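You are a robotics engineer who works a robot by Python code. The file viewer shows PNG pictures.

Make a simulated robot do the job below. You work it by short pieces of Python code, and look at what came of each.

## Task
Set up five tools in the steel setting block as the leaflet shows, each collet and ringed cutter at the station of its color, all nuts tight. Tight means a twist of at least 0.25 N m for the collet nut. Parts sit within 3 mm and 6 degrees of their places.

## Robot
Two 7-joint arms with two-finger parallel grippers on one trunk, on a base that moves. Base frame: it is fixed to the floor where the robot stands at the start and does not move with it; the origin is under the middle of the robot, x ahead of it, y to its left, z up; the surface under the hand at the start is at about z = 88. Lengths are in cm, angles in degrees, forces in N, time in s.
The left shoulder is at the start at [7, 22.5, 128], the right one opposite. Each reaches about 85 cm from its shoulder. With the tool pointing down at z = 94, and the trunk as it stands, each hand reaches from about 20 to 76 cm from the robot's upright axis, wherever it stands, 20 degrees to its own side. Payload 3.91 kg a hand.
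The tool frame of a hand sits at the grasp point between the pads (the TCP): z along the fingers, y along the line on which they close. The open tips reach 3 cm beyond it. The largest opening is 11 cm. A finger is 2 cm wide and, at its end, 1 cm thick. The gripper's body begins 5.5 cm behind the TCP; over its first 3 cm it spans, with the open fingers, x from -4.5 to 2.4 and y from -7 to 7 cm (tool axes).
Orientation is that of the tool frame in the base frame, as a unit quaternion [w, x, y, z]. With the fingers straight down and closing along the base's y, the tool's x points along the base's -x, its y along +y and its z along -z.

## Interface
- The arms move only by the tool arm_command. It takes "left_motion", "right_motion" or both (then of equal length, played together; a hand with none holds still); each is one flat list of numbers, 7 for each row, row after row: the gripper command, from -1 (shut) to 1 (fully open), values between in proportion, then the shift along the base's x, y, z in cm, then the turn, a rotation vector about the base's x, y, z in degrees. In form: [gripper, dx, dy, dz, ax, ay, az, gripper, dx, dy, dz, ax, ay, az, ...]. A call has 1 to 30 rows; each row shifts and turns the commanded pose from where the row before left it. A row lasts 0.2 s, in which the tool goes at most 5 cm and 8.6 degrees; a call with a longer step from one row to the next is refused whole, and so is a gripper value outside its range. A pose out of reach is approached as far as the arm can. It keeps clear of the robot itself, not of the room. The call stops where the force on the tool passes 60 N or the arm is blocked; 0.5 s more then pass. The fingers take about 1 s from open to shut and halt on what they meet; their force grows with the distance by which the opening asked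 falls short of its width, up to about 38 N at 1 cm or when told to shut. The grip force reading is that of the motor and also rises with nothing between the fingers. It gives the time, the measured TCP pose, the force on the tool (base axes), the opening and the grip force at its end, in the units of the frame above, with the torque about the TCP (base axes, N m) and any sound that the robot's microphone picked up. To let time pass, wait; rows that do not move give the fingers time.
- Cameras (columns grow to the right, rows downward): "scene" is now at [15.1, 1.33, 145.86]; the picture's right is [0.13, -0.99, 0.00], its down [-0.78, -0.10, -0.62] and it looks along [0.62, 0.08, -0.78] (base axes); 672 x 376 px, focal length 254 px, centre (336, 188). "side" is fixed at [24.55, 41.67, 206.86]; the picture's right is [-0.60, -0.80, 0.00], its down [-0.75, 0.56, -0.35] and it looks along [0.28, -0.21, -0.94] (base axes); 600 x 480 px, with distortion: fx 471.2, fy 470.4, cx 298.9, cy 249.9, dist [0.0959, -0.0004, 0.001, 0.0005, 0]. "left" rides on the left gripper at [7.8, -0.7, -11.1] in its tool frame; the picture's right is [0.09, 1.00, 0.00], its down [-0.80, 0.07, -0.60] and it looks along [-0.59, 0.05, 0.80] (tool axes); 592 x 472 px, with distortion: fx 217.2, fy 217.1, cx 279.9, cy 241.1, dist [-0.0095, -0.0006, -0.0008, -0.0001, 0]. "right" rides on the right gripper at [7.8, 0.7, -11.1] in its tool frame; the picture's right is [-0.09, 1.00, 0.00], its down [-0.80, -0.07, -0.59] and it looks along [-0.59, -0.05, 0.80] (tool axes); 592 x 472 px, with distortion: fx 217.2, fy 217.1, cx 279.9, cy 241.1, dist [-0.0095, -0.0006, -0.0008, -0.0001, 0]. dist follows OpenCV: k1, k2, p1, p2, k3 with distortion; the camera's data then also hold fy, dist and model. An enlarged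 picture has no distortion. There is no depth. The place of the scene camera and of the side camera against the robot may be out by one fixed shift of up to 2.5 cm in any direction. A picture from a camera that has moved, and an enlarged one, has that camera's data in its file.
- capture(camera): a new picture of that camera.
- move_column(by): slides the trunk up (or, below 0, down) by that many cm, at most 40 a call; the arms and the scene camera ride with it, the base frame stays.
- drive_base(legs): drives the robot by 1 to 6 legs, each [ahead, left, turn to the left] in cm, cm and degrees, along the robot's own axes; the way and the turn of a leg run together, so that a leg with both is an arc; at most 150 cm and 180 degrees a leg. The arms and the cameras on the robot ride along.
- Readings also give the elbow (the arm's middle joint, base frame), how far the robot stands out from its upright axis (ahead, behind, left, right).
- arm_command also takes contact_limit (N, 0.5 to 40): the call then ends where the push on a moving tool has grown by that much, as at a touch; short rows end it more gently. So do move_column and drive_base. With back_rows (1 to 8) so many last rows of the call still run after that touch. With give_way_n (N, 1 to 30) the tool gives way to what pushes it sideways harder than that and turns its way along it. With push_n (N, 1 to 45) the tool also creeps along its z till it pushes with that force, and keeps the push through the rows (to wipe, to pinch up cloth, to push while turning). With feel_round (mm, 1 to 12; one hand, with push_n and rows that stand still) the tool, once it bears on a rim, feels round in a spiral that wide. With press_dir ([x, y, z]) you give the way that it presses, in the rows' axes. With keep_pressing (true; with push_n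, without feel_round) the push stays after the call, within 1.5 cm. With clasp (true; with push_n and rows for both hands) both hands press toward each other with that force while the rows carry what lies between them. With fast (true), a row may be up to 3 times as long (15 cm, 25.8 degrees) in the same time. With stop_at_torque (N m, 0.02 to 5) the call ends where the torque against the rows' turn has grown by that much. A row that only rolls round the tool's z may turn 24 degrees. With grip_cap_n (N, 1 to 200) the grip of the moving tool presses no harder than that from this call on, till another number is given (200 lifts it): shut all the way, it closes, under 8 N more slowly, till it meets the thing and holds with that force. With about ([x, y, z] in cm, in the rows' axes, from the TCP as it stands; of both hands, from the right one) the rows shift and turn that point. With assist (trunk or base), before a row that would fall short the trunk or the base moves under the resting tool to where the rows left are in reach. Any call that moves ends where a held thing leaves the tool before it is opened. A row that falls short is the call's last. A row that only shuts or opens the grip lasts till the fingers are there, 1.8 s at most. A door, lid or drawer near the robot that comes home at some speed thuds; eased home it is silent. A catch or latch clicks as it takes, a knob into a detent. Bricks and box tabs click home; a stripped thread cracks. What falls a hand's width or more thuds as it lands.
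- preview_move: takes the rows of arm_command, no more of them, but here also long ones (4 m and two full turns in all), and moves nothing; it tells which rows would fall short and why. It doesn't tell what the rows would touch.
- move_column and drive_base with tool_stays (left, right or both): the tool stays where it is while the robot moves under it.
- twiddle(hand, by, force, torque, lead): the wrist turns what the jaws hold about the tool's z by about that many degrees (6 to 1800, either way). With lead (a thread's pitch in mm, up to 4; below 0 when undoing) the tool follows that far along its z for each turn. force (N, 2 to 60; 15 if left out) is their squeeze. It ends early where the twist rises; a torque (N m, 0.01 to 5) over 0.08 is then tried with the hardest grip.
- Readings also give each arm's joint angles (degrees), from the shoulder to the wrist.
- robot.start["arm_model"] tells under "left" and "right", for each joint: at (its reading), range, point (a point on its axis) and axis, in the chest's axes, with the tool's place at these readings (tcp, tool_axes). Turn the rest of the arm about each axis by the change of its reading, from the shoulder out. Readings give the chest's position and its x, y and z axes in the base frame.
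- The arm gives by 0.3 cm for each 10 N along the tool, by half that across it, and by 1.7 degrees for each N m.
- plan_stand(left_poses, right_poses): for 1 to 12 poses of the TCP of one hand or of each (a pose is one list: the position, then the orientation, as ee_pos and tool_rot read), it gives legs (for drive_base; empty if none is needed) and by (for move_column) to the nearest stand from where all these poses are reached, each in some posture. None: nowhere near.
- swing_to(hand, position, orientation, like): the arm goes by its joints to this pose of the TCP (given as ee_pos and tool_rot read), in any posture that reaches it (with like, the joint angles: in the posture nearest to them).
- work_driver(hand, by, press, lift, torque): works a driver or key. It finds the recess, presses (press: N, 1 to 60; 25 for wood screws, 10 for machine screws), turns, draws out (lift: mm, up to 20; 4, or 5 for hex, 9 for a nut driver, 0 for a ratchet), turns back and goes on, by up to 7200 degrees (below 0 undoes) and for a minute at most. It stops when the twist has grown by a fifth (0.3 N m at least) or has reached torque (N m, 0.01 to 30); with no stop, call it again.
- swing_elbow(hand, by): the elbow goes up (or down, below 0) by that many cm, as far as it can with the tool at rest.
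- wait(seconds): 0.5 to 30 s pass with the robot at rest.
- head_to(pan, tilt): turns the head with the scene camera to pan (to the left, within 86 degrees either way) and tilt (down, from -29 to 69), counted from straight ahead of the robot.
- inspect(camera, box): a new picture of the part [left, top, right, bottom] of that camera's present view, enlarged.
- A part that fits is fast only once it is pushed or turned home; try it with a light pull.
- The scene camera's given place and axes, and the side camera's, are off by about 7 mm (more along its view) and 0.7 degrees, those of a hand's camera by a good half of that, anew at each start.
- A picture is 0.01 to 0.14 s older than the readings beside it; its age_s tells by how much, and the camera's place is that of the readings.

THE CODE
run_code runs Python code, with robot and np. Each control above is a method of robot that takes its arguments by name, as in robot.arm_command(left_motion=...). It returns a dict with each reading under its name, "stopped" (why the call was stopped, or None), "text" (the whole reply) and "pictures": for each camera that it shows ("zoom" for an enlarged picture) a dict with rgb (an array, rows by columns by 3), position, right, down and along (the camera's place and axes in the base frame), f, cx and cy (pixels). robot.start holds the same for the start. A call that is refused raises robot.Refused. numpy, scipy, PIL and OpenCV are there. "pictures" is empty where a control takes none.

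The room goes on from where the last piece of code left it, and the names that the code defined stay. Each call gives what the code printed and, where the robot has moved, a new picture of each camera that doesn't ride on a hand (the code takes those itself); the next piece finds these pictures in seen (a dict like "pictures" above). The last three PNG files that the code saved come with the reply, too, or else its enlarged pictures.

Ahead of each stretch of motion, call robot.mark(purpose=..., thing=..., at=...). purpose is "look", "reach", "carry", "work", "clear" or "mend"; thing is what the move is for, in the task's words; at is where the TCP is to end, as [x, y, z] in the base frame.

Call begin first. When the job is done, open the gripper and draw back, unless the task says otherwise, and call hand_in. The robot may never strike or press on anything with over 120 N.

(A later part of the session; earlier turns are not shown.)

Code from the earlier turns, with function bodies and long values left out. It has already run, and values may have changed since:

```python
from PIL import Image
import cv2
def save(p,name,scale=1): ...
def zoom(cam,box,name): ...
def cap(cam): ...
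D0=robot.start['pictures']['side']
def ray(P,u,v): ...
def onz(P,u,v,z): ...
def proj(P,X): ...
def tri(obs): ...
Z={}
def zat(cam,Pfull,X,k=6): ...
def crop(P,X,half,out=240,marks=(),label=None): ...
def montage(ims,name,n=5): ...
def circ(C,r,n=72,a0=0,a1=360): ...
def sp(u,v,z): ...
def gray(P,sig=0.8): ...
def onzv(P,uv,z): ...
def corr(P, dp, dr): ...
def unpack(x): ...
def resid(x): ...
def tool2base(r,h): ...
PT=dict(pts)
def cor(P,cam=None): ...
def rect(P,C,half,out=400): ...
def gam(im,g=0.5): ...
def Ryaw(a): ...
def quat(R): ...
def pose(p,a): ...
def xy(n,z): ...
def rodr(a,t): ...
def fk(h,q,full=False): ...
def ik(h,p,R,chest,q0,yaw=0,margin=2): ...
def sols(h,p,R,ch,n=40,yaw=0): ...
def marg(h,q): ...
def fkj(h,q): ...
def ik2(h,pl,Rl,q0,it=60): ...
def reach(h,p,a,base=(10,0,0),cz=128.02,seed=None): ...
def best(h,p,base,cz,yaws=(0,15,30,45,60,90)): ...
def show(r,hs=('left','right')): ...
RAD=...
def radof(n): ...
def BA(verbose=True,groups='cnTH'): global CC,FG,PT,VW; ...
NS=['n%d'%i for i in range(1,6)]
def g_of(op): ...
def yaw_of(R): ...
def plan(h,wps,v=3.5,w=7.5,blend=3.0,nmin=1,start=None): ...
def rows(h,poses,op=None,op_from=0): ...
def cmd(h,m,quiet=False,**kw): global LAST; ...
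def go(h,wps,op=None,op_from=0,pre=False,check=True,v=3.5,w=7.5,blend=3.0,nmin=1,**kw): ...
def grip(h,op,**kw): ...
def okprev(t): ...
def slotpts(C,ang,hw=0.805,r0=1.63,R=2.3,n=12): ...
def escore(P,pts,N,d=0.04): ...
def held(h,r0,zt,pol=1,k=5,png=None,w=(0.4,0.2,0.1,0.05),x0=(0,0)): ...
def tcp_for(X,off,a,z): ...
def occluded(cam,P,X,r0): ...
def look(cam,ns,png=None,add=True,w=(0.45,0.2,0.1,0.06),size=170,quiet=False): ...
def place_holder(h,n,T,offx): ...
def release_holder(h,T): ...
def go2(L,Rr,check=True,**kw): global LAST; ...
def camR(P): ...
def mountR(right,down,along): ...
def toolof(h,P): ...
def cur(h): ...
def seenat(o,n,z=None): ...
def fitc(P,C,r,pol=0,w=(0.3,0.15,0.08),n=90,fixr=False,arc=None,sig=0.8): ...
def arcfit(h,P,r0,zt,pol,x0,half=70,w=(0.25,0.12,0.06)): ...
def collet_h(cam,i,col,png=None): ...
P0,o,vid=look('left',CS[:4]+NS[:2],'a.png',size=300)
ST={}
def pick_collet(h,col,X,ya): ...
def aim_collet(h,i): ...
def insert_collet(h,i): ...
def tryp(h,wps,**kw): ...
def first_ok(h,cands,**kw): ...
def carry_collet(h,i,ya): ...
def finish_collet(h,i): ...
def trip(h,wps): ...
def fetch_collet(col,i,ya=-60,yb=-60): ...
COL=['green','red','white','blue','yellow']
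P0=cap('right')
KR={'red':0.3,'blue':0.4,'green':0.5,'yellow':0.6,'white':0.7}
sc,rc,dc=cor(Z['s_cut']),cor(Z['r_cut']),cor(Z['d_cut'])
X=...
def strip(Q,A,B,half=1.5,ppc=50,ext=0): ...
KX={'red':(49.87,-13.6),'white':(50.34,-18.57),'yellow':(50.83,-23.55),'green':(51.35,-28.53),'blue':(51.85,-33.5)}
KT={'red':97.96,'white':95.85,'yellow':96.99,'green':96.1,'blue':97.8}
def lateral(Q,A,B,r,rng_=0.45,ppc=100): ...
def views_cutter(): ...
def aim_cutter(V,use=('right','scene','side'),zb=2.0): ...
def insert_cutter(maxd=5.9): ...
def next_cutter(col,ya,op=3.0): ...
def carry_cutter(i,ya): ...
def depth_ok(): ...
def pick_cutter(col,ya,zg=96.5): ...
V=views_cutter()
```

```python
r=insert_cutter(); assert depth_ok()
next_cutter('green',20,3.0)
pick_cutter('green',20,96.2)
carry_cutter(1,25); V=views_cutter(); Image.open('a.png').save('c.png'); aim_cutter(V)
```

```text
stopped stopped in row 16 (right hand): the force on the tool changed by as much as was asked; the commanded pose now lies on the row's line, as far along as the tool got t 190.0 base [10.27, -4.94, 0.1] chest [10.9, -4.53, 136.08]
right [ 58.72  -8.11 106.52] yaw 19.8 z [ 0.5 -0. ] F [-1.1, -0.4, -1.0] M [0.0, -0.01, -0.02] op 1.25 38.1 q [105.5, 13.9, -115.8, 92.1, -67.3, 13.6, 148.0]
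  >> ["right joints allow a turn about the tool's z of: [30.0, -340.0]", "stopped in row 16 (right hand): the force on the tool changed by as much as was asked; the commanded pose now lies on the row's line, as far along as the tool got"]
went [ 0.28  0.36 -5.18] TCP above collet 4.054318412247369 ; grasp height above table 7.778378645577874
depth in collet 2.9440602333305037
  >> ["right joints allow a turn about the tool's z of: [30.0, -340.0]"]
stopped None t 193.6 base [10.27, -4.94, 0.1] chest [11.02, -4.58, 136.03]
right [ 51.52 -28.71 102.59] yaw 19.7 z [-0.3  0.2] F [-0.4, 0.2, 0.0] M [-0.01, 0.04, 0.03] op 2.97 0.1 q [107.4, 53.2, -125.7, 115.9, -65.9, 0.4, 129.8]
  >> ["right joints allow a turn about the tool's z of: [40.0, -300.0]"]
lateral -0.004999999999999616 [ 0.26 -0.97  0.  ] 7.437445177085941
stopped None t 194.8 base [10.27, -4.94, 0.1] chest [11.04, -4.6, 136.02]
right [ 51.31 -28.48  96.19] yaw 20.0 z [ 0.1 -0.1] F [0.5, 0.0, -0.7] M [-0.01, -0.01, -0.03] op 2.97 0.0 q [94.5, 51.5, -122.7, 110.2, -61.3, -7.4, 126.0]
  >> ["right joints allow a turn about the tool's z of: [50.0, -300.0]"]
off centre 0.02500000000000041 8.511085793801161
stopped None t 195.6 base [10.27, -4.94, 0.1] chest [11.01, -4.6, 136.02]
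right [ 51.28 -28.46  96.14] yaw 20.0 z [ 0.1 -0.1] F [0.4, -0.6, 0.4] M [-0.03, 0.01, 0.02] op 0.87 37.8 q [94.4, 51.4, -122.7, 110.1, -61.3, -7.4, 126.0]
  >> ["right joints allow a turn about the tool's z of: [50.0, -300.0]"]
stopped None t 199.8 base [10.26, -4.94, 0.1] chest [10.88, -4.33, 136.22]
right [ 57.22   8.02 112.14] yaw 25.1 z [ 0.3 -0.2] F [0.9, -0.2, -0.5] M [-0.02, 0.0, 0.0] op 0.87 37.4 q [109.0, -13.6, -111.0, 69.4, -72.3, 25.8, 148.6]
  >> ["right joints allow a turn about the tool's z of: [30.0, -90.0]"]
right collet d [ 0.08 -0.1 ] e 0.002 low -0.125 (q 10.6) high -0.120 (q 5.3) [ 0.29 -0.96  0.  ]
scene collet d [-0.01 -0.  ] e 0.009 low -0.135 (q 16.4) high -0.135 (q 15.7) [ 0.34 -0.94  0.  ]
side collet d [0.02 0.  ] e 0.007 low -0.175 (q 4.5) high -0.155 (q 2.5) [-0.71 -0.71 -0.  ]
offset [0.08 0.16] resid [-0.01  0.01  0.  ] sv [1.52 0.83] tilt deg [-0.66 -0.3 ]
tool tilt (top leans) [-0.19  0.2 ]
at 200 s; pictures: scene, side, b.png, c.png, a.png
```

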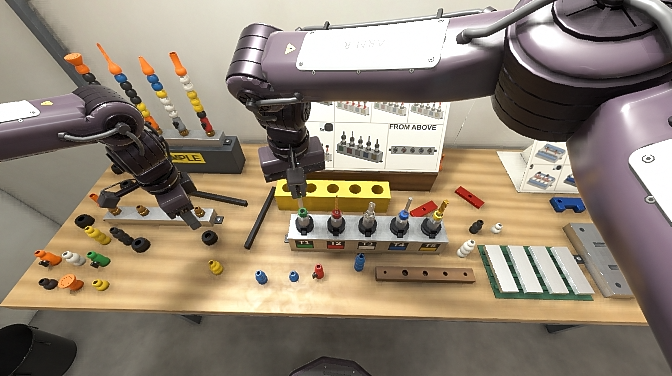

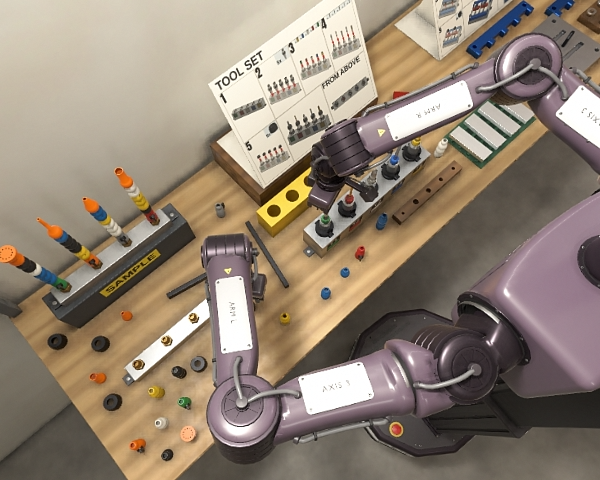

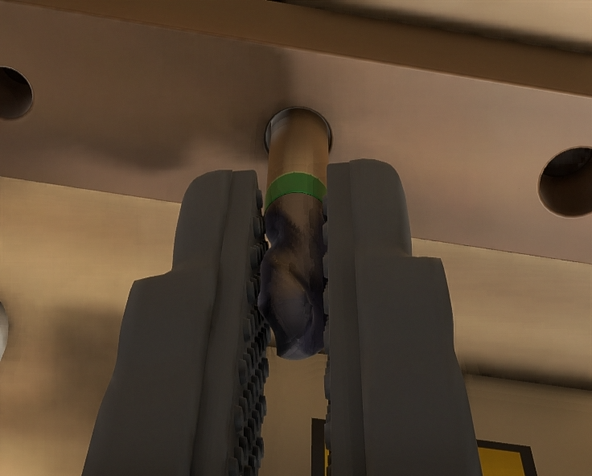

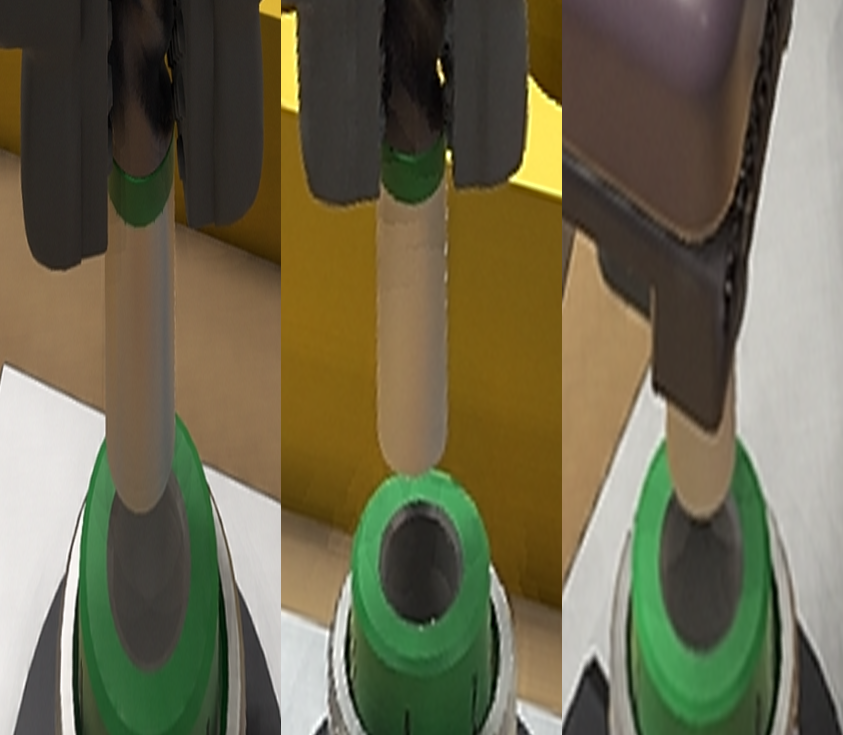

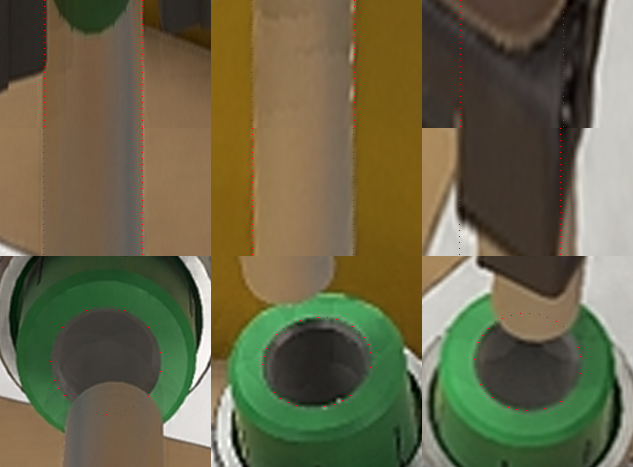

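```python
K=PT['K1']; Q=V['side']; C,r_,e,E=fitc(Q,K,*RAD['K1'],w=(0.25,0.12,0.06,0.05),fixr=True)
c,l,q,im=lateral(Q,C+[0,0,2.0],C+[0,0,1.5],0.49,rng_=0.3); print(c,q)
A=np.array([[0.29,-0.96],[0.34,-0.94],l[:2]]); off=np.linalg.lstsq(A,np.array([-0.125,-0.135,c]),rcond=None)[0]; print(off); ST['d']=off
Image.fromarray(cv2.resize(im,None,fx=3,fy=3)).save('a.png')
```

```text
-0.014999999999999736 4.322973193568994
[-0.09  0.11]
at 200 s; pictures: a.png
```

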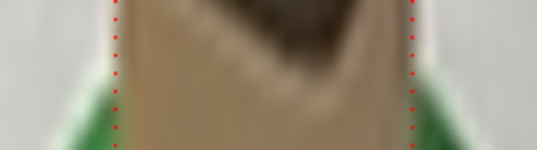

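```python
r=insert_cutter(); assert depth_ok()
Pd=cor(D0,'side')
im=rect(Pd,np.array([63,62,88.0]),28,900)
for x in range(35,92,5):
    v=int(round((63+28-x)*899/56)); cv2.line(im,(0,v),(12,v),(255,0,0),1); cv2.putText(im,str(x),(14,v+4),0,0.45,(255,0,0),1)
for y in range(35,91,5):
    u=int(round((62+28-y)*899/56)); cv2.line(im,(u,0),(u,12),(255,0,0),1); cv2.putText(im,str(y),(u-8,26),0,0.45,(255,0,0),1)
Image.fromarray(im).save('b.png')
Z['d_smp']=zoom('side',[0,190,200,350],'c.png'); Z['d_smp']['cam']='side'
```

```text
stopped stopped in row 16 (right hand): the force on the tool changed by as much as was asked; the commanded pose now lies on the row's line, as far along as the tool got t 203.5 base [10.26, -4.94, 0.1] chest [10.89, -4.33, 136.17]
right [ 57.42   7.84 107.02] yaw 25.0 z [-0.1 -0.1] F [-0.9, -0.7, 0.3] M [0.0, 0.0, 0.01] op 0.87 38.3 q [103.7, -14.8, -114.9, 67.5, -68.2, 22.6, 148.9]
  >> ["right joints allow a turn about the tool's z of: [30.0, -80.0]", "stopped in row 16 (right hand): the force on the tool changed by as much as was asked; the commanded pose now lies on the row's line, as far along as the tool got"]
went [ 0.11 -0.   -5.02] TCP above collet 4.432902980358506 ; grasp height above table 8.256388045933534
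depth in collet 3.0434850655750267
at 204 s; pictures: scene, side, a.png, b.png, c.png
```

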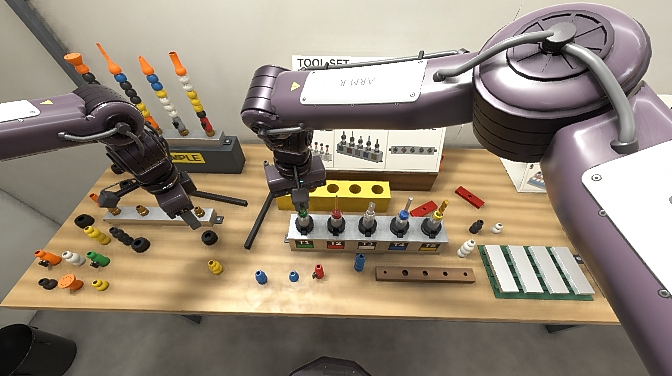

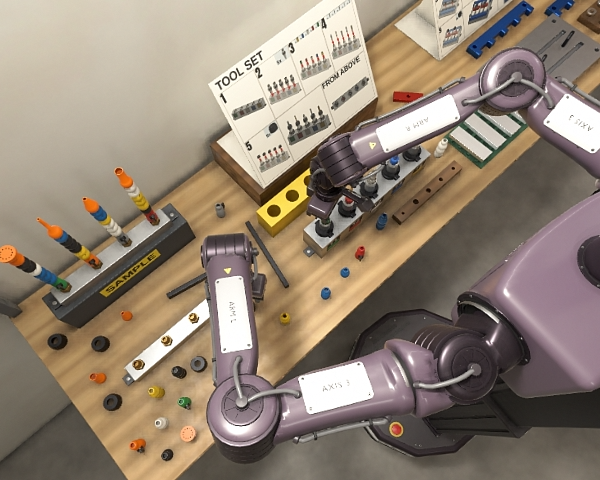

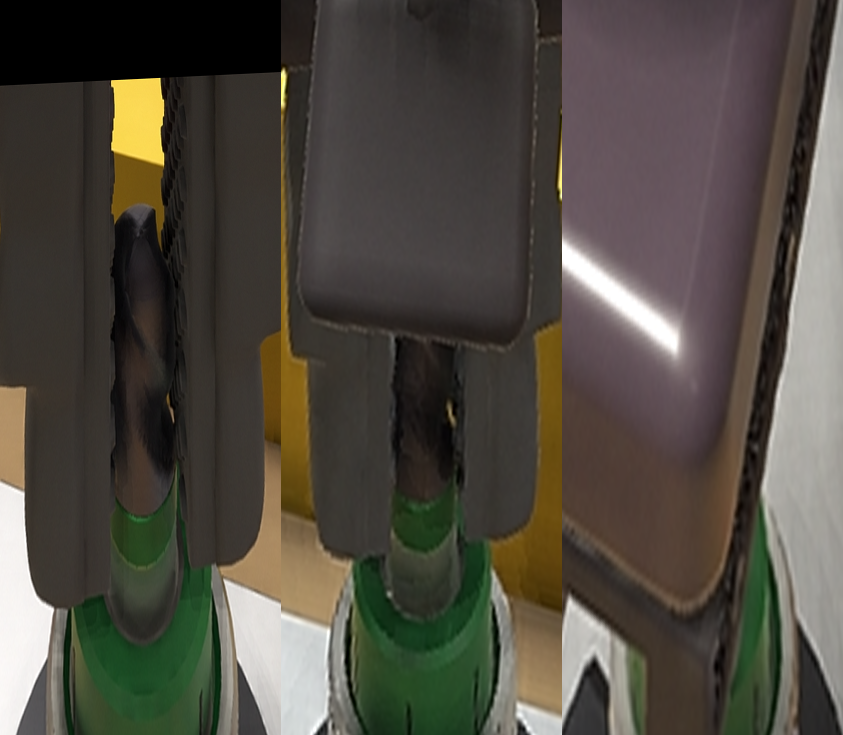

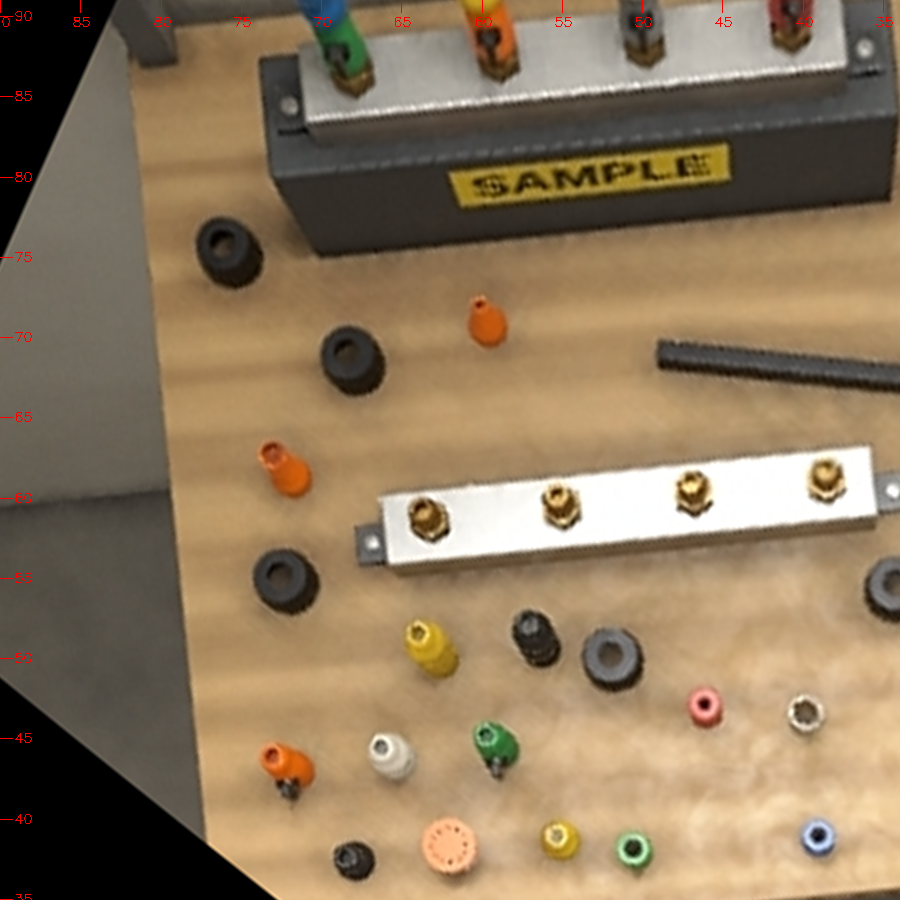

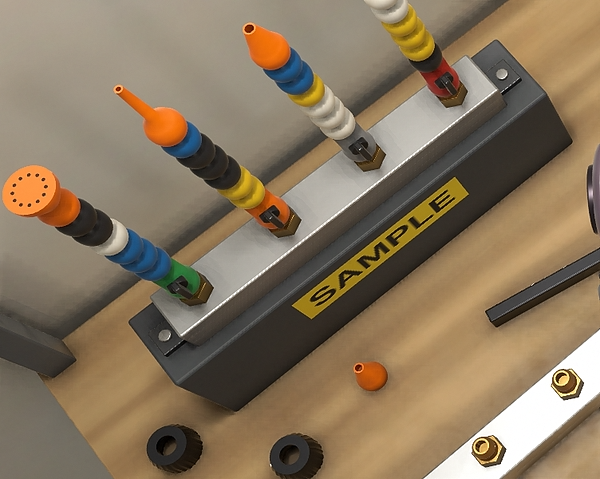

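```python
p,R=cur('right')
robot.mark(purpose='clear',thing='green cutter in T1',at=[46.0,-44.0,108.0])
r=grip('right',3.2,quiet=True)
_=look('scene',NS,add=False)
robot.mark(purpose='reach',thing='first collet nut (right hand parks aside)',at=[float(x) for x in xy('n1',91.7)])
r=go2(dict(wps=[(xy('n1',95.0),-20)],v=1.6,delay=8),dict(wps=[(p+[0,0,6.5],25),((49,0,113.5),25),((45,-44,108),25)],v=4,blend=[1.8,5]))
P0,o,vid=look('left',['n1'],'a.png',size=400); save(P0,'b.png',1.4)
p,R=cur('left'); X=seenat(o,'n1'); print(p,X,R.T@(X-p))
Pq=zat('scene',cor(cap('scene'),'scene'),PT['K3'],3.8); save(Pq,'c.png',1.5)
```

```text
>> ["right joints allow a turn about the tool's z of: [30.0, -80.0]"]
scene n1 d [-0.01  0.  ] r 0.809 e 0.009 inl 0.81 
scene n2 d [-0.01  0.02] r 0.809 e 0.012 inl 0.84 
scene n3 d [-0.01  0.03] r 0.815 e 0.011 inl 0.76 
scene n4 d [-0.01  0.02] r 0.808 e 0.014 inl 0.72 
scene n5 d [0.03 0.01] r 0.843 e 0.021 inl 0.37 REJ
PREVIEW right hand would fall short: row 17 (row 17: joint 3, 5 at its end (1 is at the shoulder); short by 2.0 cm and 0.0 degrees; another posture of the arm reaches the last pose; with assist the robot looks for a place from which the rows are in reach)
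Traceback (most recent call last):
  File "code66", line 6, in <module>
    r=go2(dict(wps=[(xy('n1',95.0),-20)],v=1.6,delay=8),dict(wps=[(p+[0,0,6.5],25),((49,0,113.5),25),((45,-44,108),25)],v=4,blend=[1.8,5]))
  File "code31", line 12, in go2
    if t['text'].count('every row is in reach')<1 or 'short' in t['text']: print('PREVIEW',t['text']); raise RuntimeError('short')
                                                                                                       ^^^^^^^^^^^^^^^^^^^^^^^^^^^
RuntimeError: short
at 205 s; pictures: scene, side, 888_zoom.png, 889_zoom.png, 890_zoom.png
```

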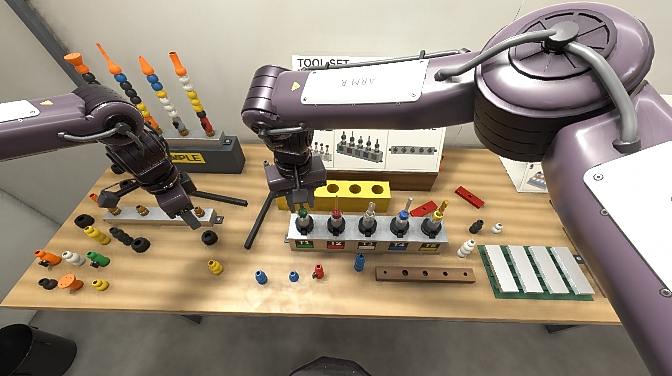

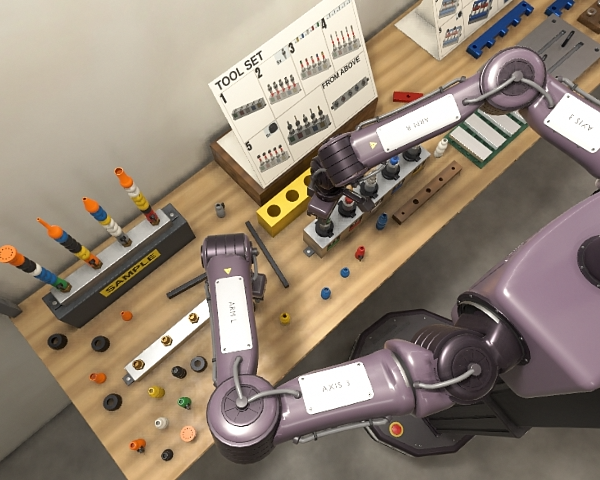

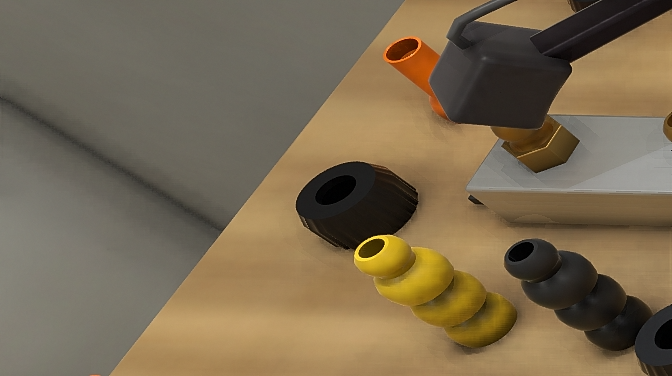

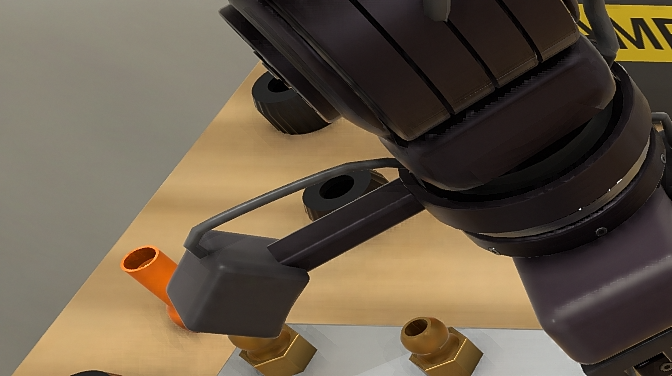

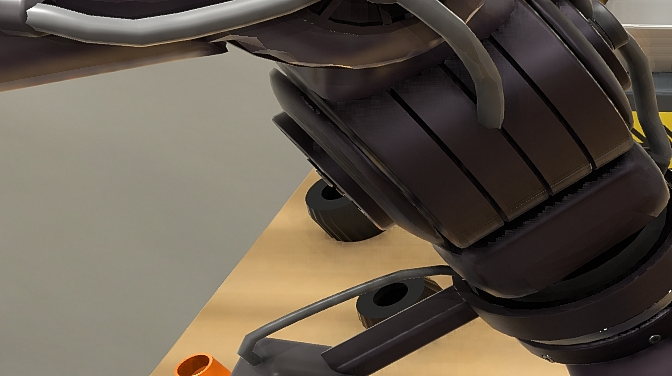

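```python
p,R=cur('right')
r=go2(dict(wps=[(xy('n1',95.0),-20)],v=1.6,delay=8),dict(wps=[(p+[0,0,6.5],25),((50,0,113),25),((52,-46,105),25)],v=4,blend=[1.8,5]))
P0,o,vid=look('left',['n1'],'a.png',size=400); save(P0,'b.png',1.4)
p,R=cur('left'); X=seenat(o,'n1'); print(p,X,R.T@(X-p))
Pq=zat('scene',cor(cap('scene'),'scene'),PT['K3'],3.8); save(Pq,'c.png',1.5)
```

```text
stopped None t 209.6 base [10.26, -4.94, 0.1] chest [10.82, -4.85, 136.11]
left [53.81 34.23 94.84] yaw -19.8 z [ 0.1 -0. ] F [-0.6, 0.5, -1.5] M [0.0, -0.01, -0.01] op 5.56 0.1 q [93.9, 66.3, -123.9, 95.2, -59.3, -1.2, 98.3]
right [ 52.05 -46.11 104.97] yaw 25.0 z [0.3 0.4] F [0.5, -0.3, 0.5] M [-0.01, -0.02, -0.02] op 3.17 0.0 q [118.0, 76.1, -131.5, 104.7, -74.2, 2.9, 91.6]
left n1 d [ 0.17 -0.1 ] r 0.817 e 0.002 inl 0.91 
[54.07 34.2  94.99] [54.12 34.27 90.4 ] [-0.01  0.09  4.59]
at 210 s; pictures: scene, side, a.png, b.png, c.png
```

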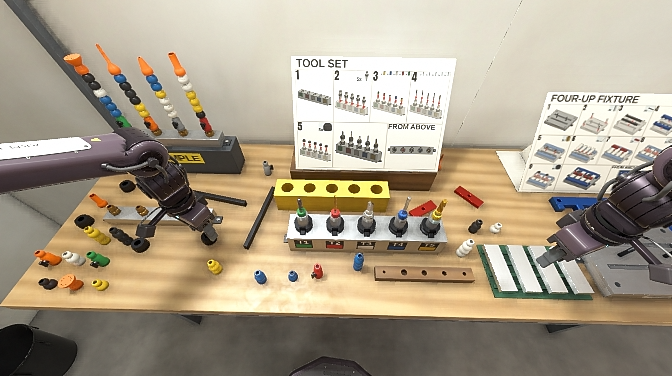

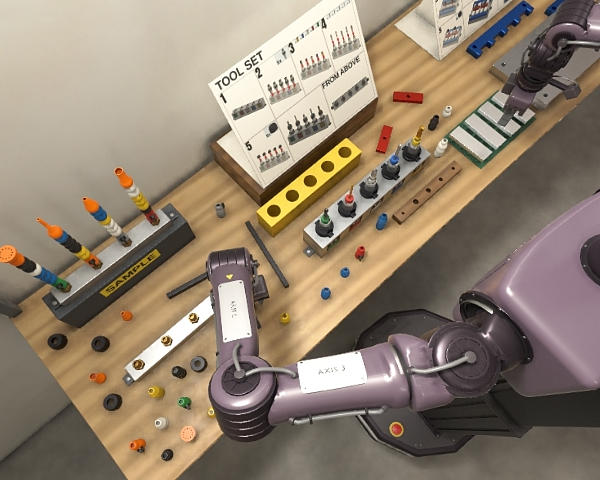

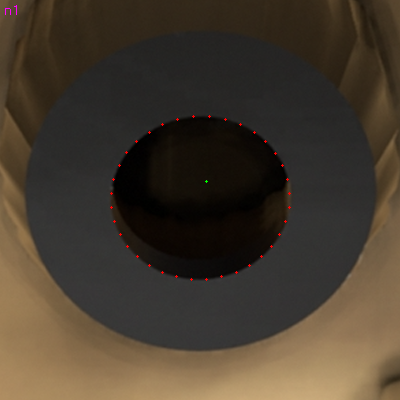

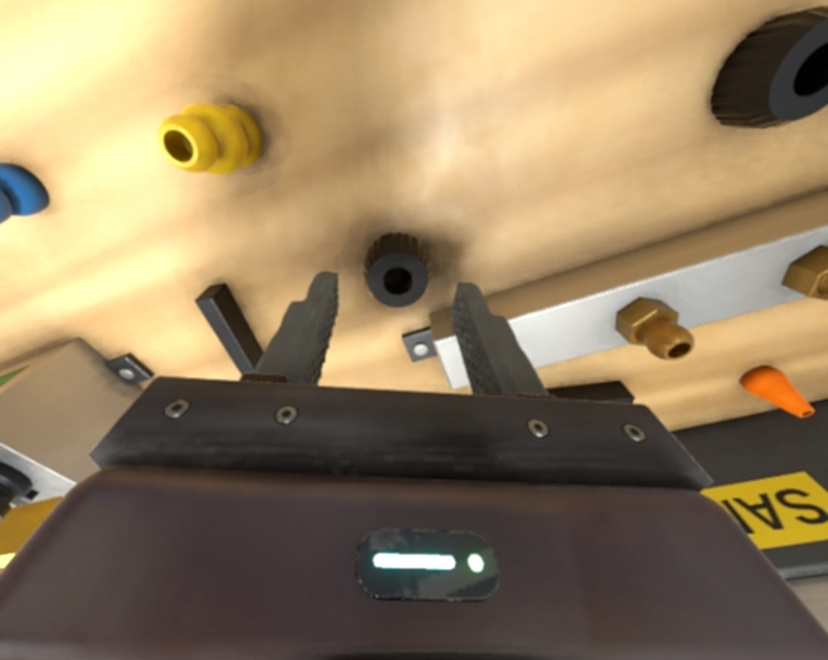

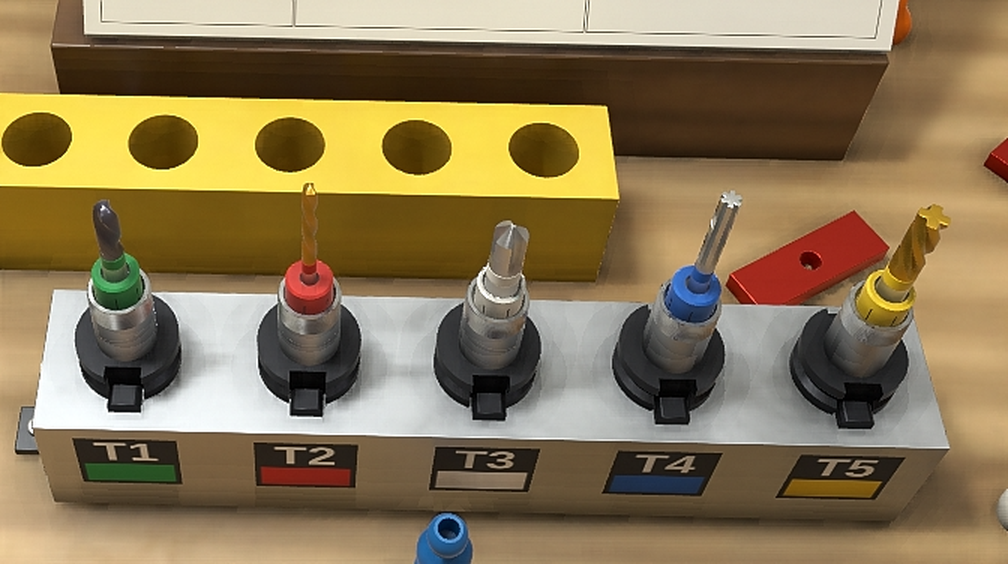

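```python
ims=[]
Qs={}
for cam in ('scene','side'):
    P0=cap(cam)
    for i in range(1,6):
        K=PT['K%d'%i]; Q=cor(zat(cam,cor(P0,cam),K+[0,0,2],6)); Qs[cam,i]=Q
        im,l=strip(Q,K+[0,0,7.5],K-[0,0,2.5],1.2,60); im=im.copy(); im[::10,72]=(255,0,0)
        for z in range(-2,8): im[int((7.5-z)*60),:10]=(255,0,0)
        ims.append(im)
montage(ims,'c.png',10)
def pick_nut(n,X,ya,zg=91.7):
    h='left'
    r=go(h,[(np.array([X[0],X[1],93.8]),ya),(np.array([X[0],X[1],zg]),ya)],v=1.1,blend=0.3,check=False)
    p,R=cur(h); t,rr=held(h,0.815,p[2]-PT[n][2],1,w=(0.25,0.15,0.08,0.05),k=4)
    assert abs(t[1])<0.3 and abs(rr-0.815)<0.035
    if abs(t[0])>0.14:
        r=go(h,[(p+R@[t[0],t[1],0],ya)],check=False)
        p,R=cur(h); t,rr=held(h,0.815,p[2]-PT[n][2],1,w=(0.25,0.15,0.08,0.05),k=4)
    r=grip(h,0); assert 3.3<r[h+'_opening']<4.0
    p,R=cur(h); t,rr=held(h,0.815,t[2],1,w=(0.15,0.1,0.06,0.05),x0=(t[0],0),k=4,png='a.png')
    ST.clear(); ST.update(t=t,ya=ya,n=n)
    P0=cap(h); P=zat(h,cor(P0,h),p+R@[0,0,2],3.5); save(P,'b.png',1.3)
pick_nut('n1',X,-20)
```

```text
stopped None t 210.8 base [10.27, -4.94, 0.1] chest [10.83, -4.85, 136.1]
left [53.99 34.32 91.48] yaw -19.8 z [ 0.1 -0. ] F [-0.1, 0.8, 0.5] M [0.02, -0.02, -0.02] op 5.56 0.1 q [87.4, 63.9, -122.1, 91.3, -55.3, -2.0, 97.2]
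  >> ["left joints allow a turn about the tool's z of: [270.0, -80.0]"]
held [-0.    0.08  1.33] r 0.819 e 0.002
stopped None t 212.2 base [10.27, -4.94, 0.1] chest [10.83, -4.84, 136.1]
left [54.01 34.35 91.47] yaw -19.9 z [-0.1 -0.1] F [0.1, -0.5, 0.4] M [-0.02, 0.0, 0.0] op 3.68 38.1 q [87.3, 63.7, -122.0, 91.1, -55.5, -1.8, 97.2]
  >> ["left joints allow a turn about the tool's z of: [270.0, -80.0]"]
held [-0.02  0.    1.33] r 0.818 e 0.002
at 212 s; pictures: scene, side, c.png, a.png, b.png
```

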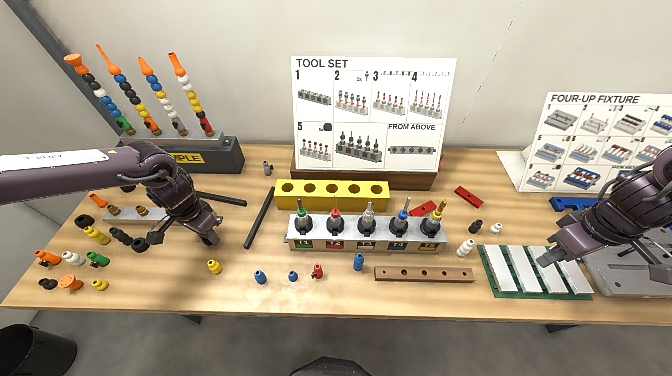

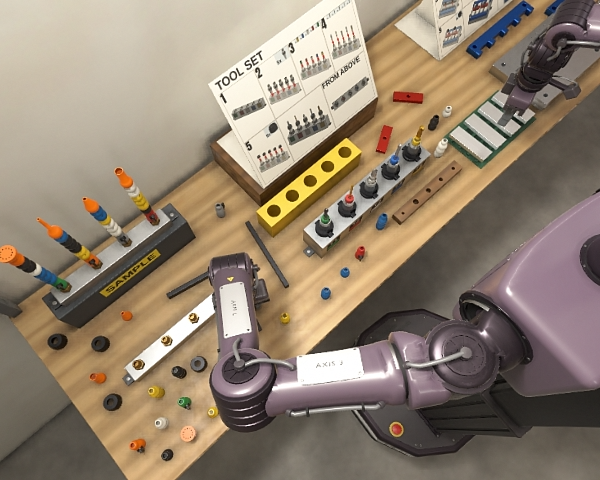

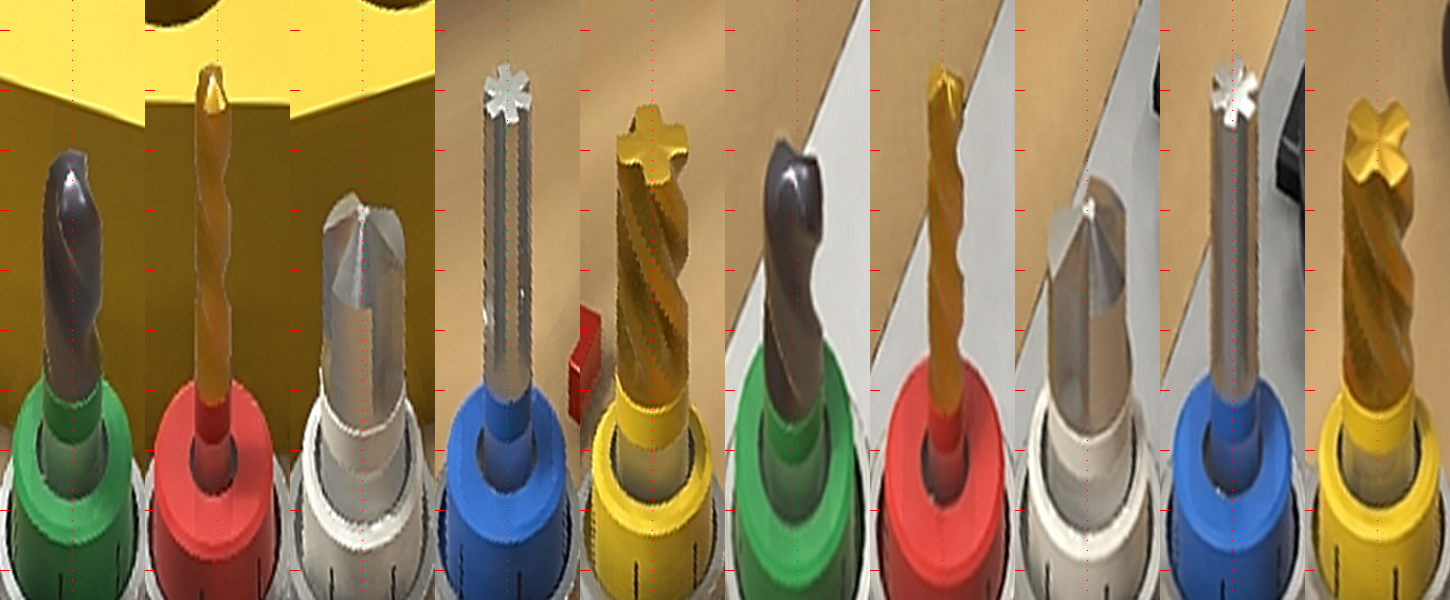

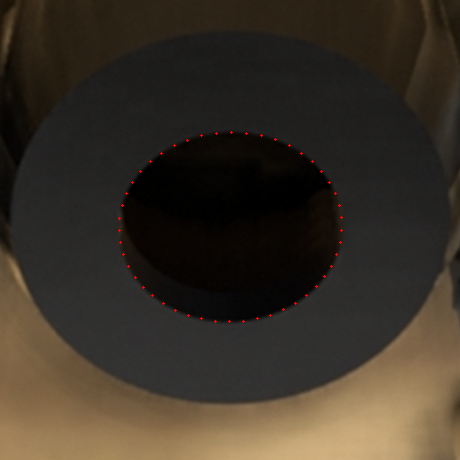

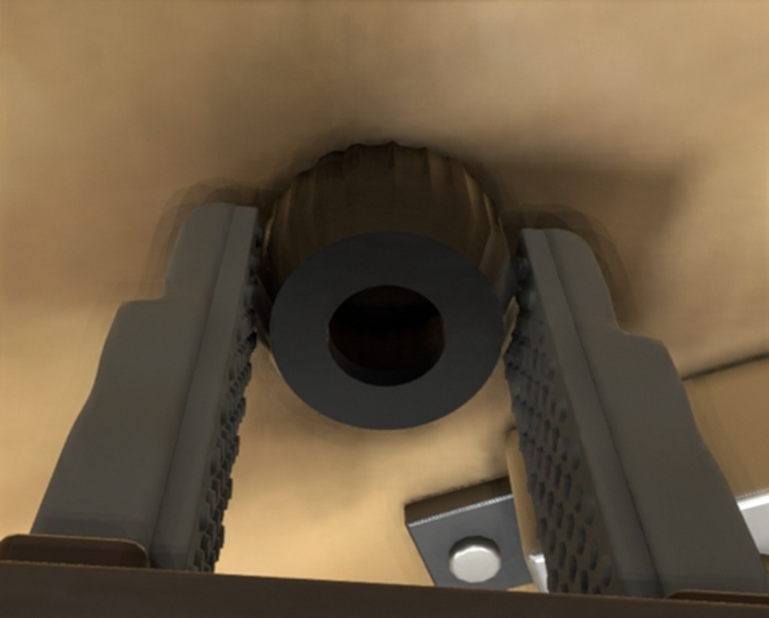

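```python
def near_profile(Q,C,r,z0,z1):
    d=Q['position']-C; d[2]=0; d/=np.linalg.norm(d); l=np.array([-d[1],d[0],0])
    zs=np.arange(z1,z0,-0.01); a=np.radians(np.linspace(-60,60,60))
    pts=np.array([C[0],C[1],0])+r*(np.cos(a)[None,:,None]*d+np.sin(a)[None,:,None]*l)+zs[:,None,None]*np.array([0,0,1])
    uv=proj(Q,pts.reshape(-1,3)).reshape(len(zs),len(a),2).astype(np.float32)
    return cv2.remap(Q['rgb'],uv[...,0],uv[...,1],cv2.INTER_CUBIC)
def ringview(Qs):
    ims=[]
    for cam in ('scene','side'):
        for i,col in enumerate(COL,1):
            K=PT['K%d'%i]; im=near_profile(Qs[cam,i],K,KR[col],K[2]-0.5,K[2]+2.5); im=cv2.resize(im,None,fx=2,fy=1.5)
            for z in np.arange(0,2.5,0.5): im[int((2.5-z)*150),:14]=(255,0,0)
            ims.append(im)
    return ims
ims=ringview(Qs)
for Q in (sc,dc):
    for col in COL:
        X=np.array([*KX[col],0]); im=near_profile(Q,X,KR[col],91.35,94.35)[:300]; im=cv2.resize(im,(120,450))
        for z in np.arange(0,2.5,0.5): im[int((2.5-z)*150),:14]=(255,0,0)
        ims.append(im)
ims=[cv2.resize(i,(120,450)) for i in ims]
montage(ims,'a.png',10)
for cam in ('scene','side'):
    for i,col in enumerate(COL,1):
        Q=Qs[cam,i]; K=PT['K%d'%i]; d=Q['position']-K; a=np.degrees(np.arctan2(d[1],d[0]))
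        C,r_,e,E=fitc(Q,K,*RAD['K%d'%i],w=(0.2,0.1,0.06,0.05),fixr=True,arc=(a-100,a+100)); print(cam,col,(C-K)[:2],round(e,3))
```

```text
scene green [0.04 0.02] 0.006
scene red [-0.09  0.06] 0.01
scene white [-0.01 -0.  ] 0.007
scene blue [-0.01  0.02] 0.009
scene yellow [-0.02  0.01] 0.007
side green [0.06 0.01] 0.008
side red [-0.1   0.04] 0.009
side white [-0.01 -0.02] 0.008
side blue [-0.01  0.  ] 0.007
side yellow [-0.02 -0.01] 0.008
at 212 s; pictures: a.png
```

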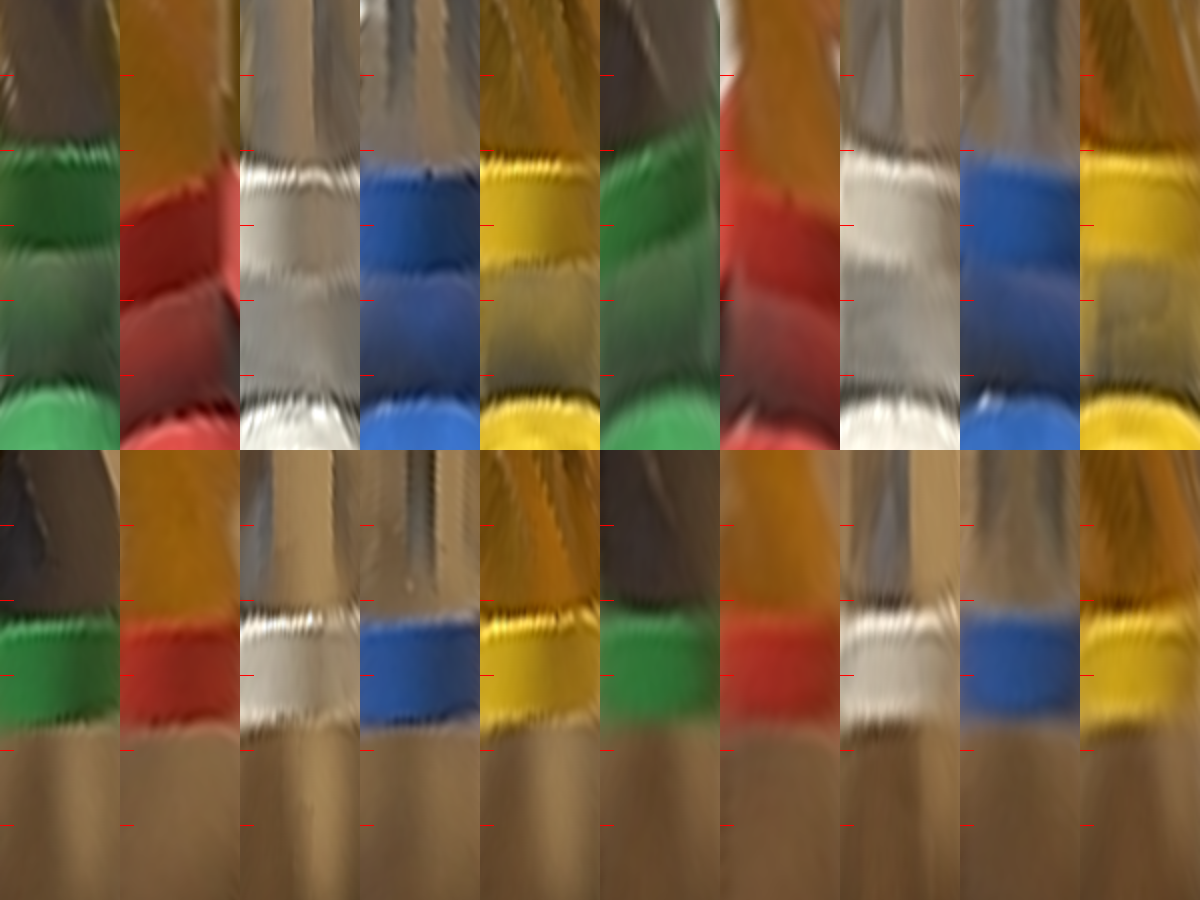

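```python
TIP={1:107.2,2:108.8,3:106.6,4:108.55,5:107.7}
h='left'; p,R=cur(h); t=ST['t']
robot.mark(purpose='carry',thing='collet nut onto the T5 holder',at=[60.5,-24.1,105.0])
c=first_ok(h,[[(np.array([p[0],p[1],z1]),-20),(np.array([50,22,113.]),-8)] for z1 in (100,98)],v=3.6,blend=4)
r=go(h,c,v=3.6,blend=4,check=False)
r=robot.drive_base(legs=[[0,0,-13]]); LAST=r; show(r)
_=look('scene',['n2','n3','n4','n5'],add=False)
p,R=cur(h); ya=-20
tg=tcp_for(PT['K5'],t,ya,TIP[5]+0.9+2.42+t[2])
c=[(np.array([53.,-20,113]),ya),(tg,ya)]
print(p,tryp(h,c,v=3.6,blend=4),trip(h,c+[(tg-[0,0,9],ya)]))
```

```text
stopped None t 214.9 base [10.27, -4.94, 0.1] chest [10.83, -4.73, 135.94]
left [ 49.93  21.95 112.82] yaw -8.1 z [0.1 0.3] F [0.2, 0.9, -0.7] M [0.0, -0.01, 0.04] op 3.68 36.9 q [123.2, 62.3, -121.7, 123.8, -80.5, 10.8, 140.0]
  >> ["left joints allow a turn about the tool's z of: [310.0, -30.0]"]
stopped None t 216.3 base [10.43, -4.42, -13.1] chest [10.87, -4.68, 135.94]
left [ 55.06  12.7  112.69] yaw -21.1 z [0.2 0.1] F [0.1, 0.2, -1.4] M [-0.01, 0.01, 0.01] op 3.68 38.0 q [123.2, 62.6, -121.7, 123.7, -80.5, 10.9, 139.7]
right [ 41.73 -54.14 105.12] yaw 12.1 z [0.2 0.3] F [0.6, -0.3, 0.6] M [0.01, 0.02, 0.02] op 3.17 0.1 q [116.0, 76.6, -128.6, 104.6, -75.2, 2.6, 91.3]
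scene n2 d [-0.17  0.18] r 0.812 e 0.008 inl 0.88 
scene n4 d [-0.17  0.18] r 0.814 e 0.014 inl 0.73 
scene n5 d [-0.17  0.18] r 0.813 e 0.015 inl 0.71 
[ 55.11  12.67 112.77] every row is in reach every row is in reach
at 216 s; pictures: scene, side, 939_zoom.png, 940_zoom.png, 941_zoom.png
```

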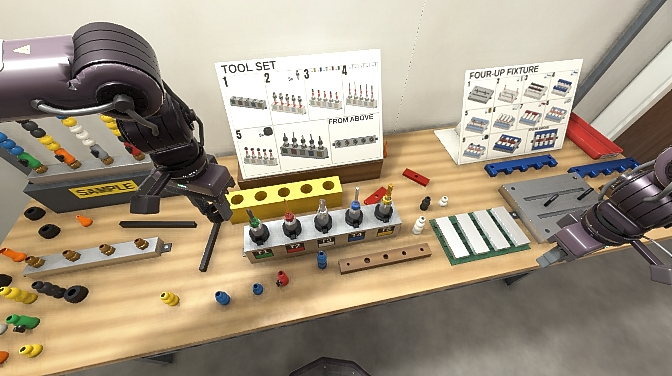

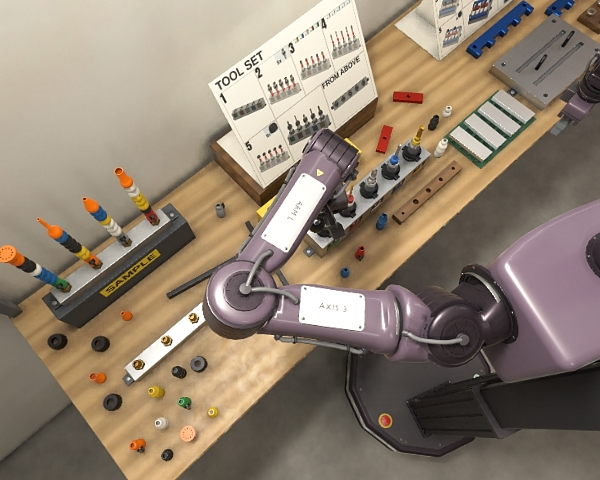

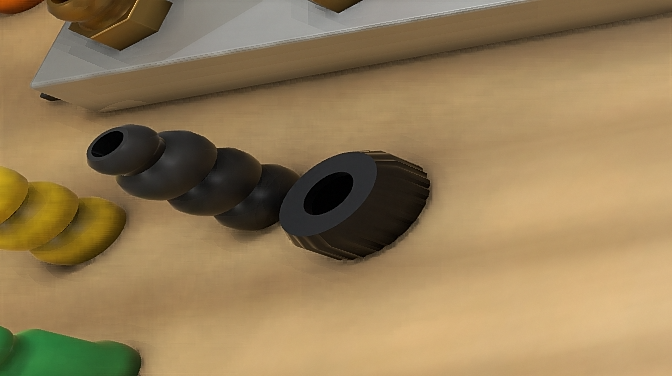

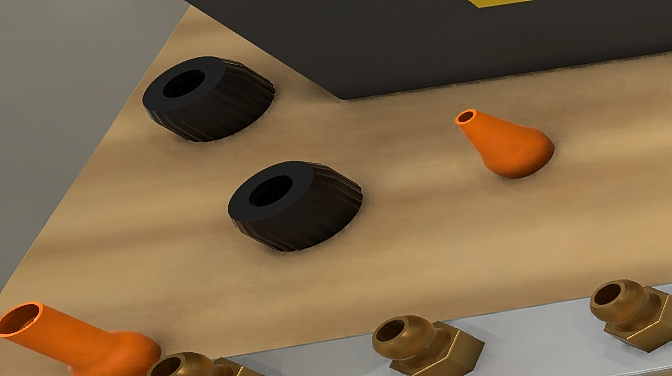

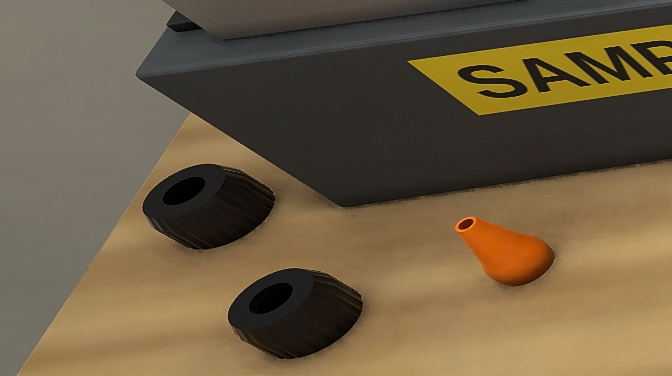

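```python
c=[(np.array([52.5,0,113.4]),ya),(np.array([54.,-21,113]),ya),(tg,ya)]
r=go(h,c,v=3.6,blend=4); ST.update(i=5,ya=ya)
def aim_nut(png='a.png'):
    h='left'; i=ST['i']; K=PT['K%d'%i]; S=PT['S%d'%i]; col=COL[i-1]
    t,rr=held(h,0.815,ST['t'][2],1,w=(0.12,0.08,0.06,0.05),x0=ST['t'],k=4)
    P0=cap(h); p,R=toolof(h,P0); Q=cor(zat(h,cor(P0,h),K+[0,0,1],6))
    d=Q['position']-K; a=np.degrees(np.arctan2(d[1],d[0]))
    ims=[crop(Q,K,170,500,[(proj(Q,circ(K-[0,0,0.1],1.0,60)),(255,0,0)),(proj(Q,circ(S,1.113,60)),(0,255,0)),(proj(Q,circ(S-[0,0,3.78],2.3,60)),(0,255,255))])]
    V={'left':Q}
    for cam in ('scene','side'):
        P0=cap(cam); Qs=cor(zat(cam,cor(P0,cam),K+[0,0,4],6)); V[cam]=Qs
        im,l=strip(Qs,K+[0,0,10.5],K-[0,0,2],3,40); ims.append(cv2.resize(im,(240,500)))
    Image.fromarray(np.hstack(ims)).save(png); ST['t']=t
    return V,p,R
V,p,R=aim_nut(); save(V['left'],'b.png',1.5)
```

```text
stopped None t 219.9 base [10.43, -4.43, -13.1] chest [10.88, -5.18, 136.03]
left [ 60.37 -24.06 112.29] yaw -20.3 z [0.1 0.1] F [-0.6, -1.4, -1.3] M [-0.01, -0.01, -0.04] op 3.68 37.9 q [109.2, -10.1, -116.9, 62.4, -71.1, 30.3, 156.0]
  >> ["left joints allow a turn about the tool's z of: [130.0, -20.0]"]
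held [-0.05  0.01  1.33] r 0.794 e 0.005
at 220 s; pictures: scene, side, a.png, b.png
```

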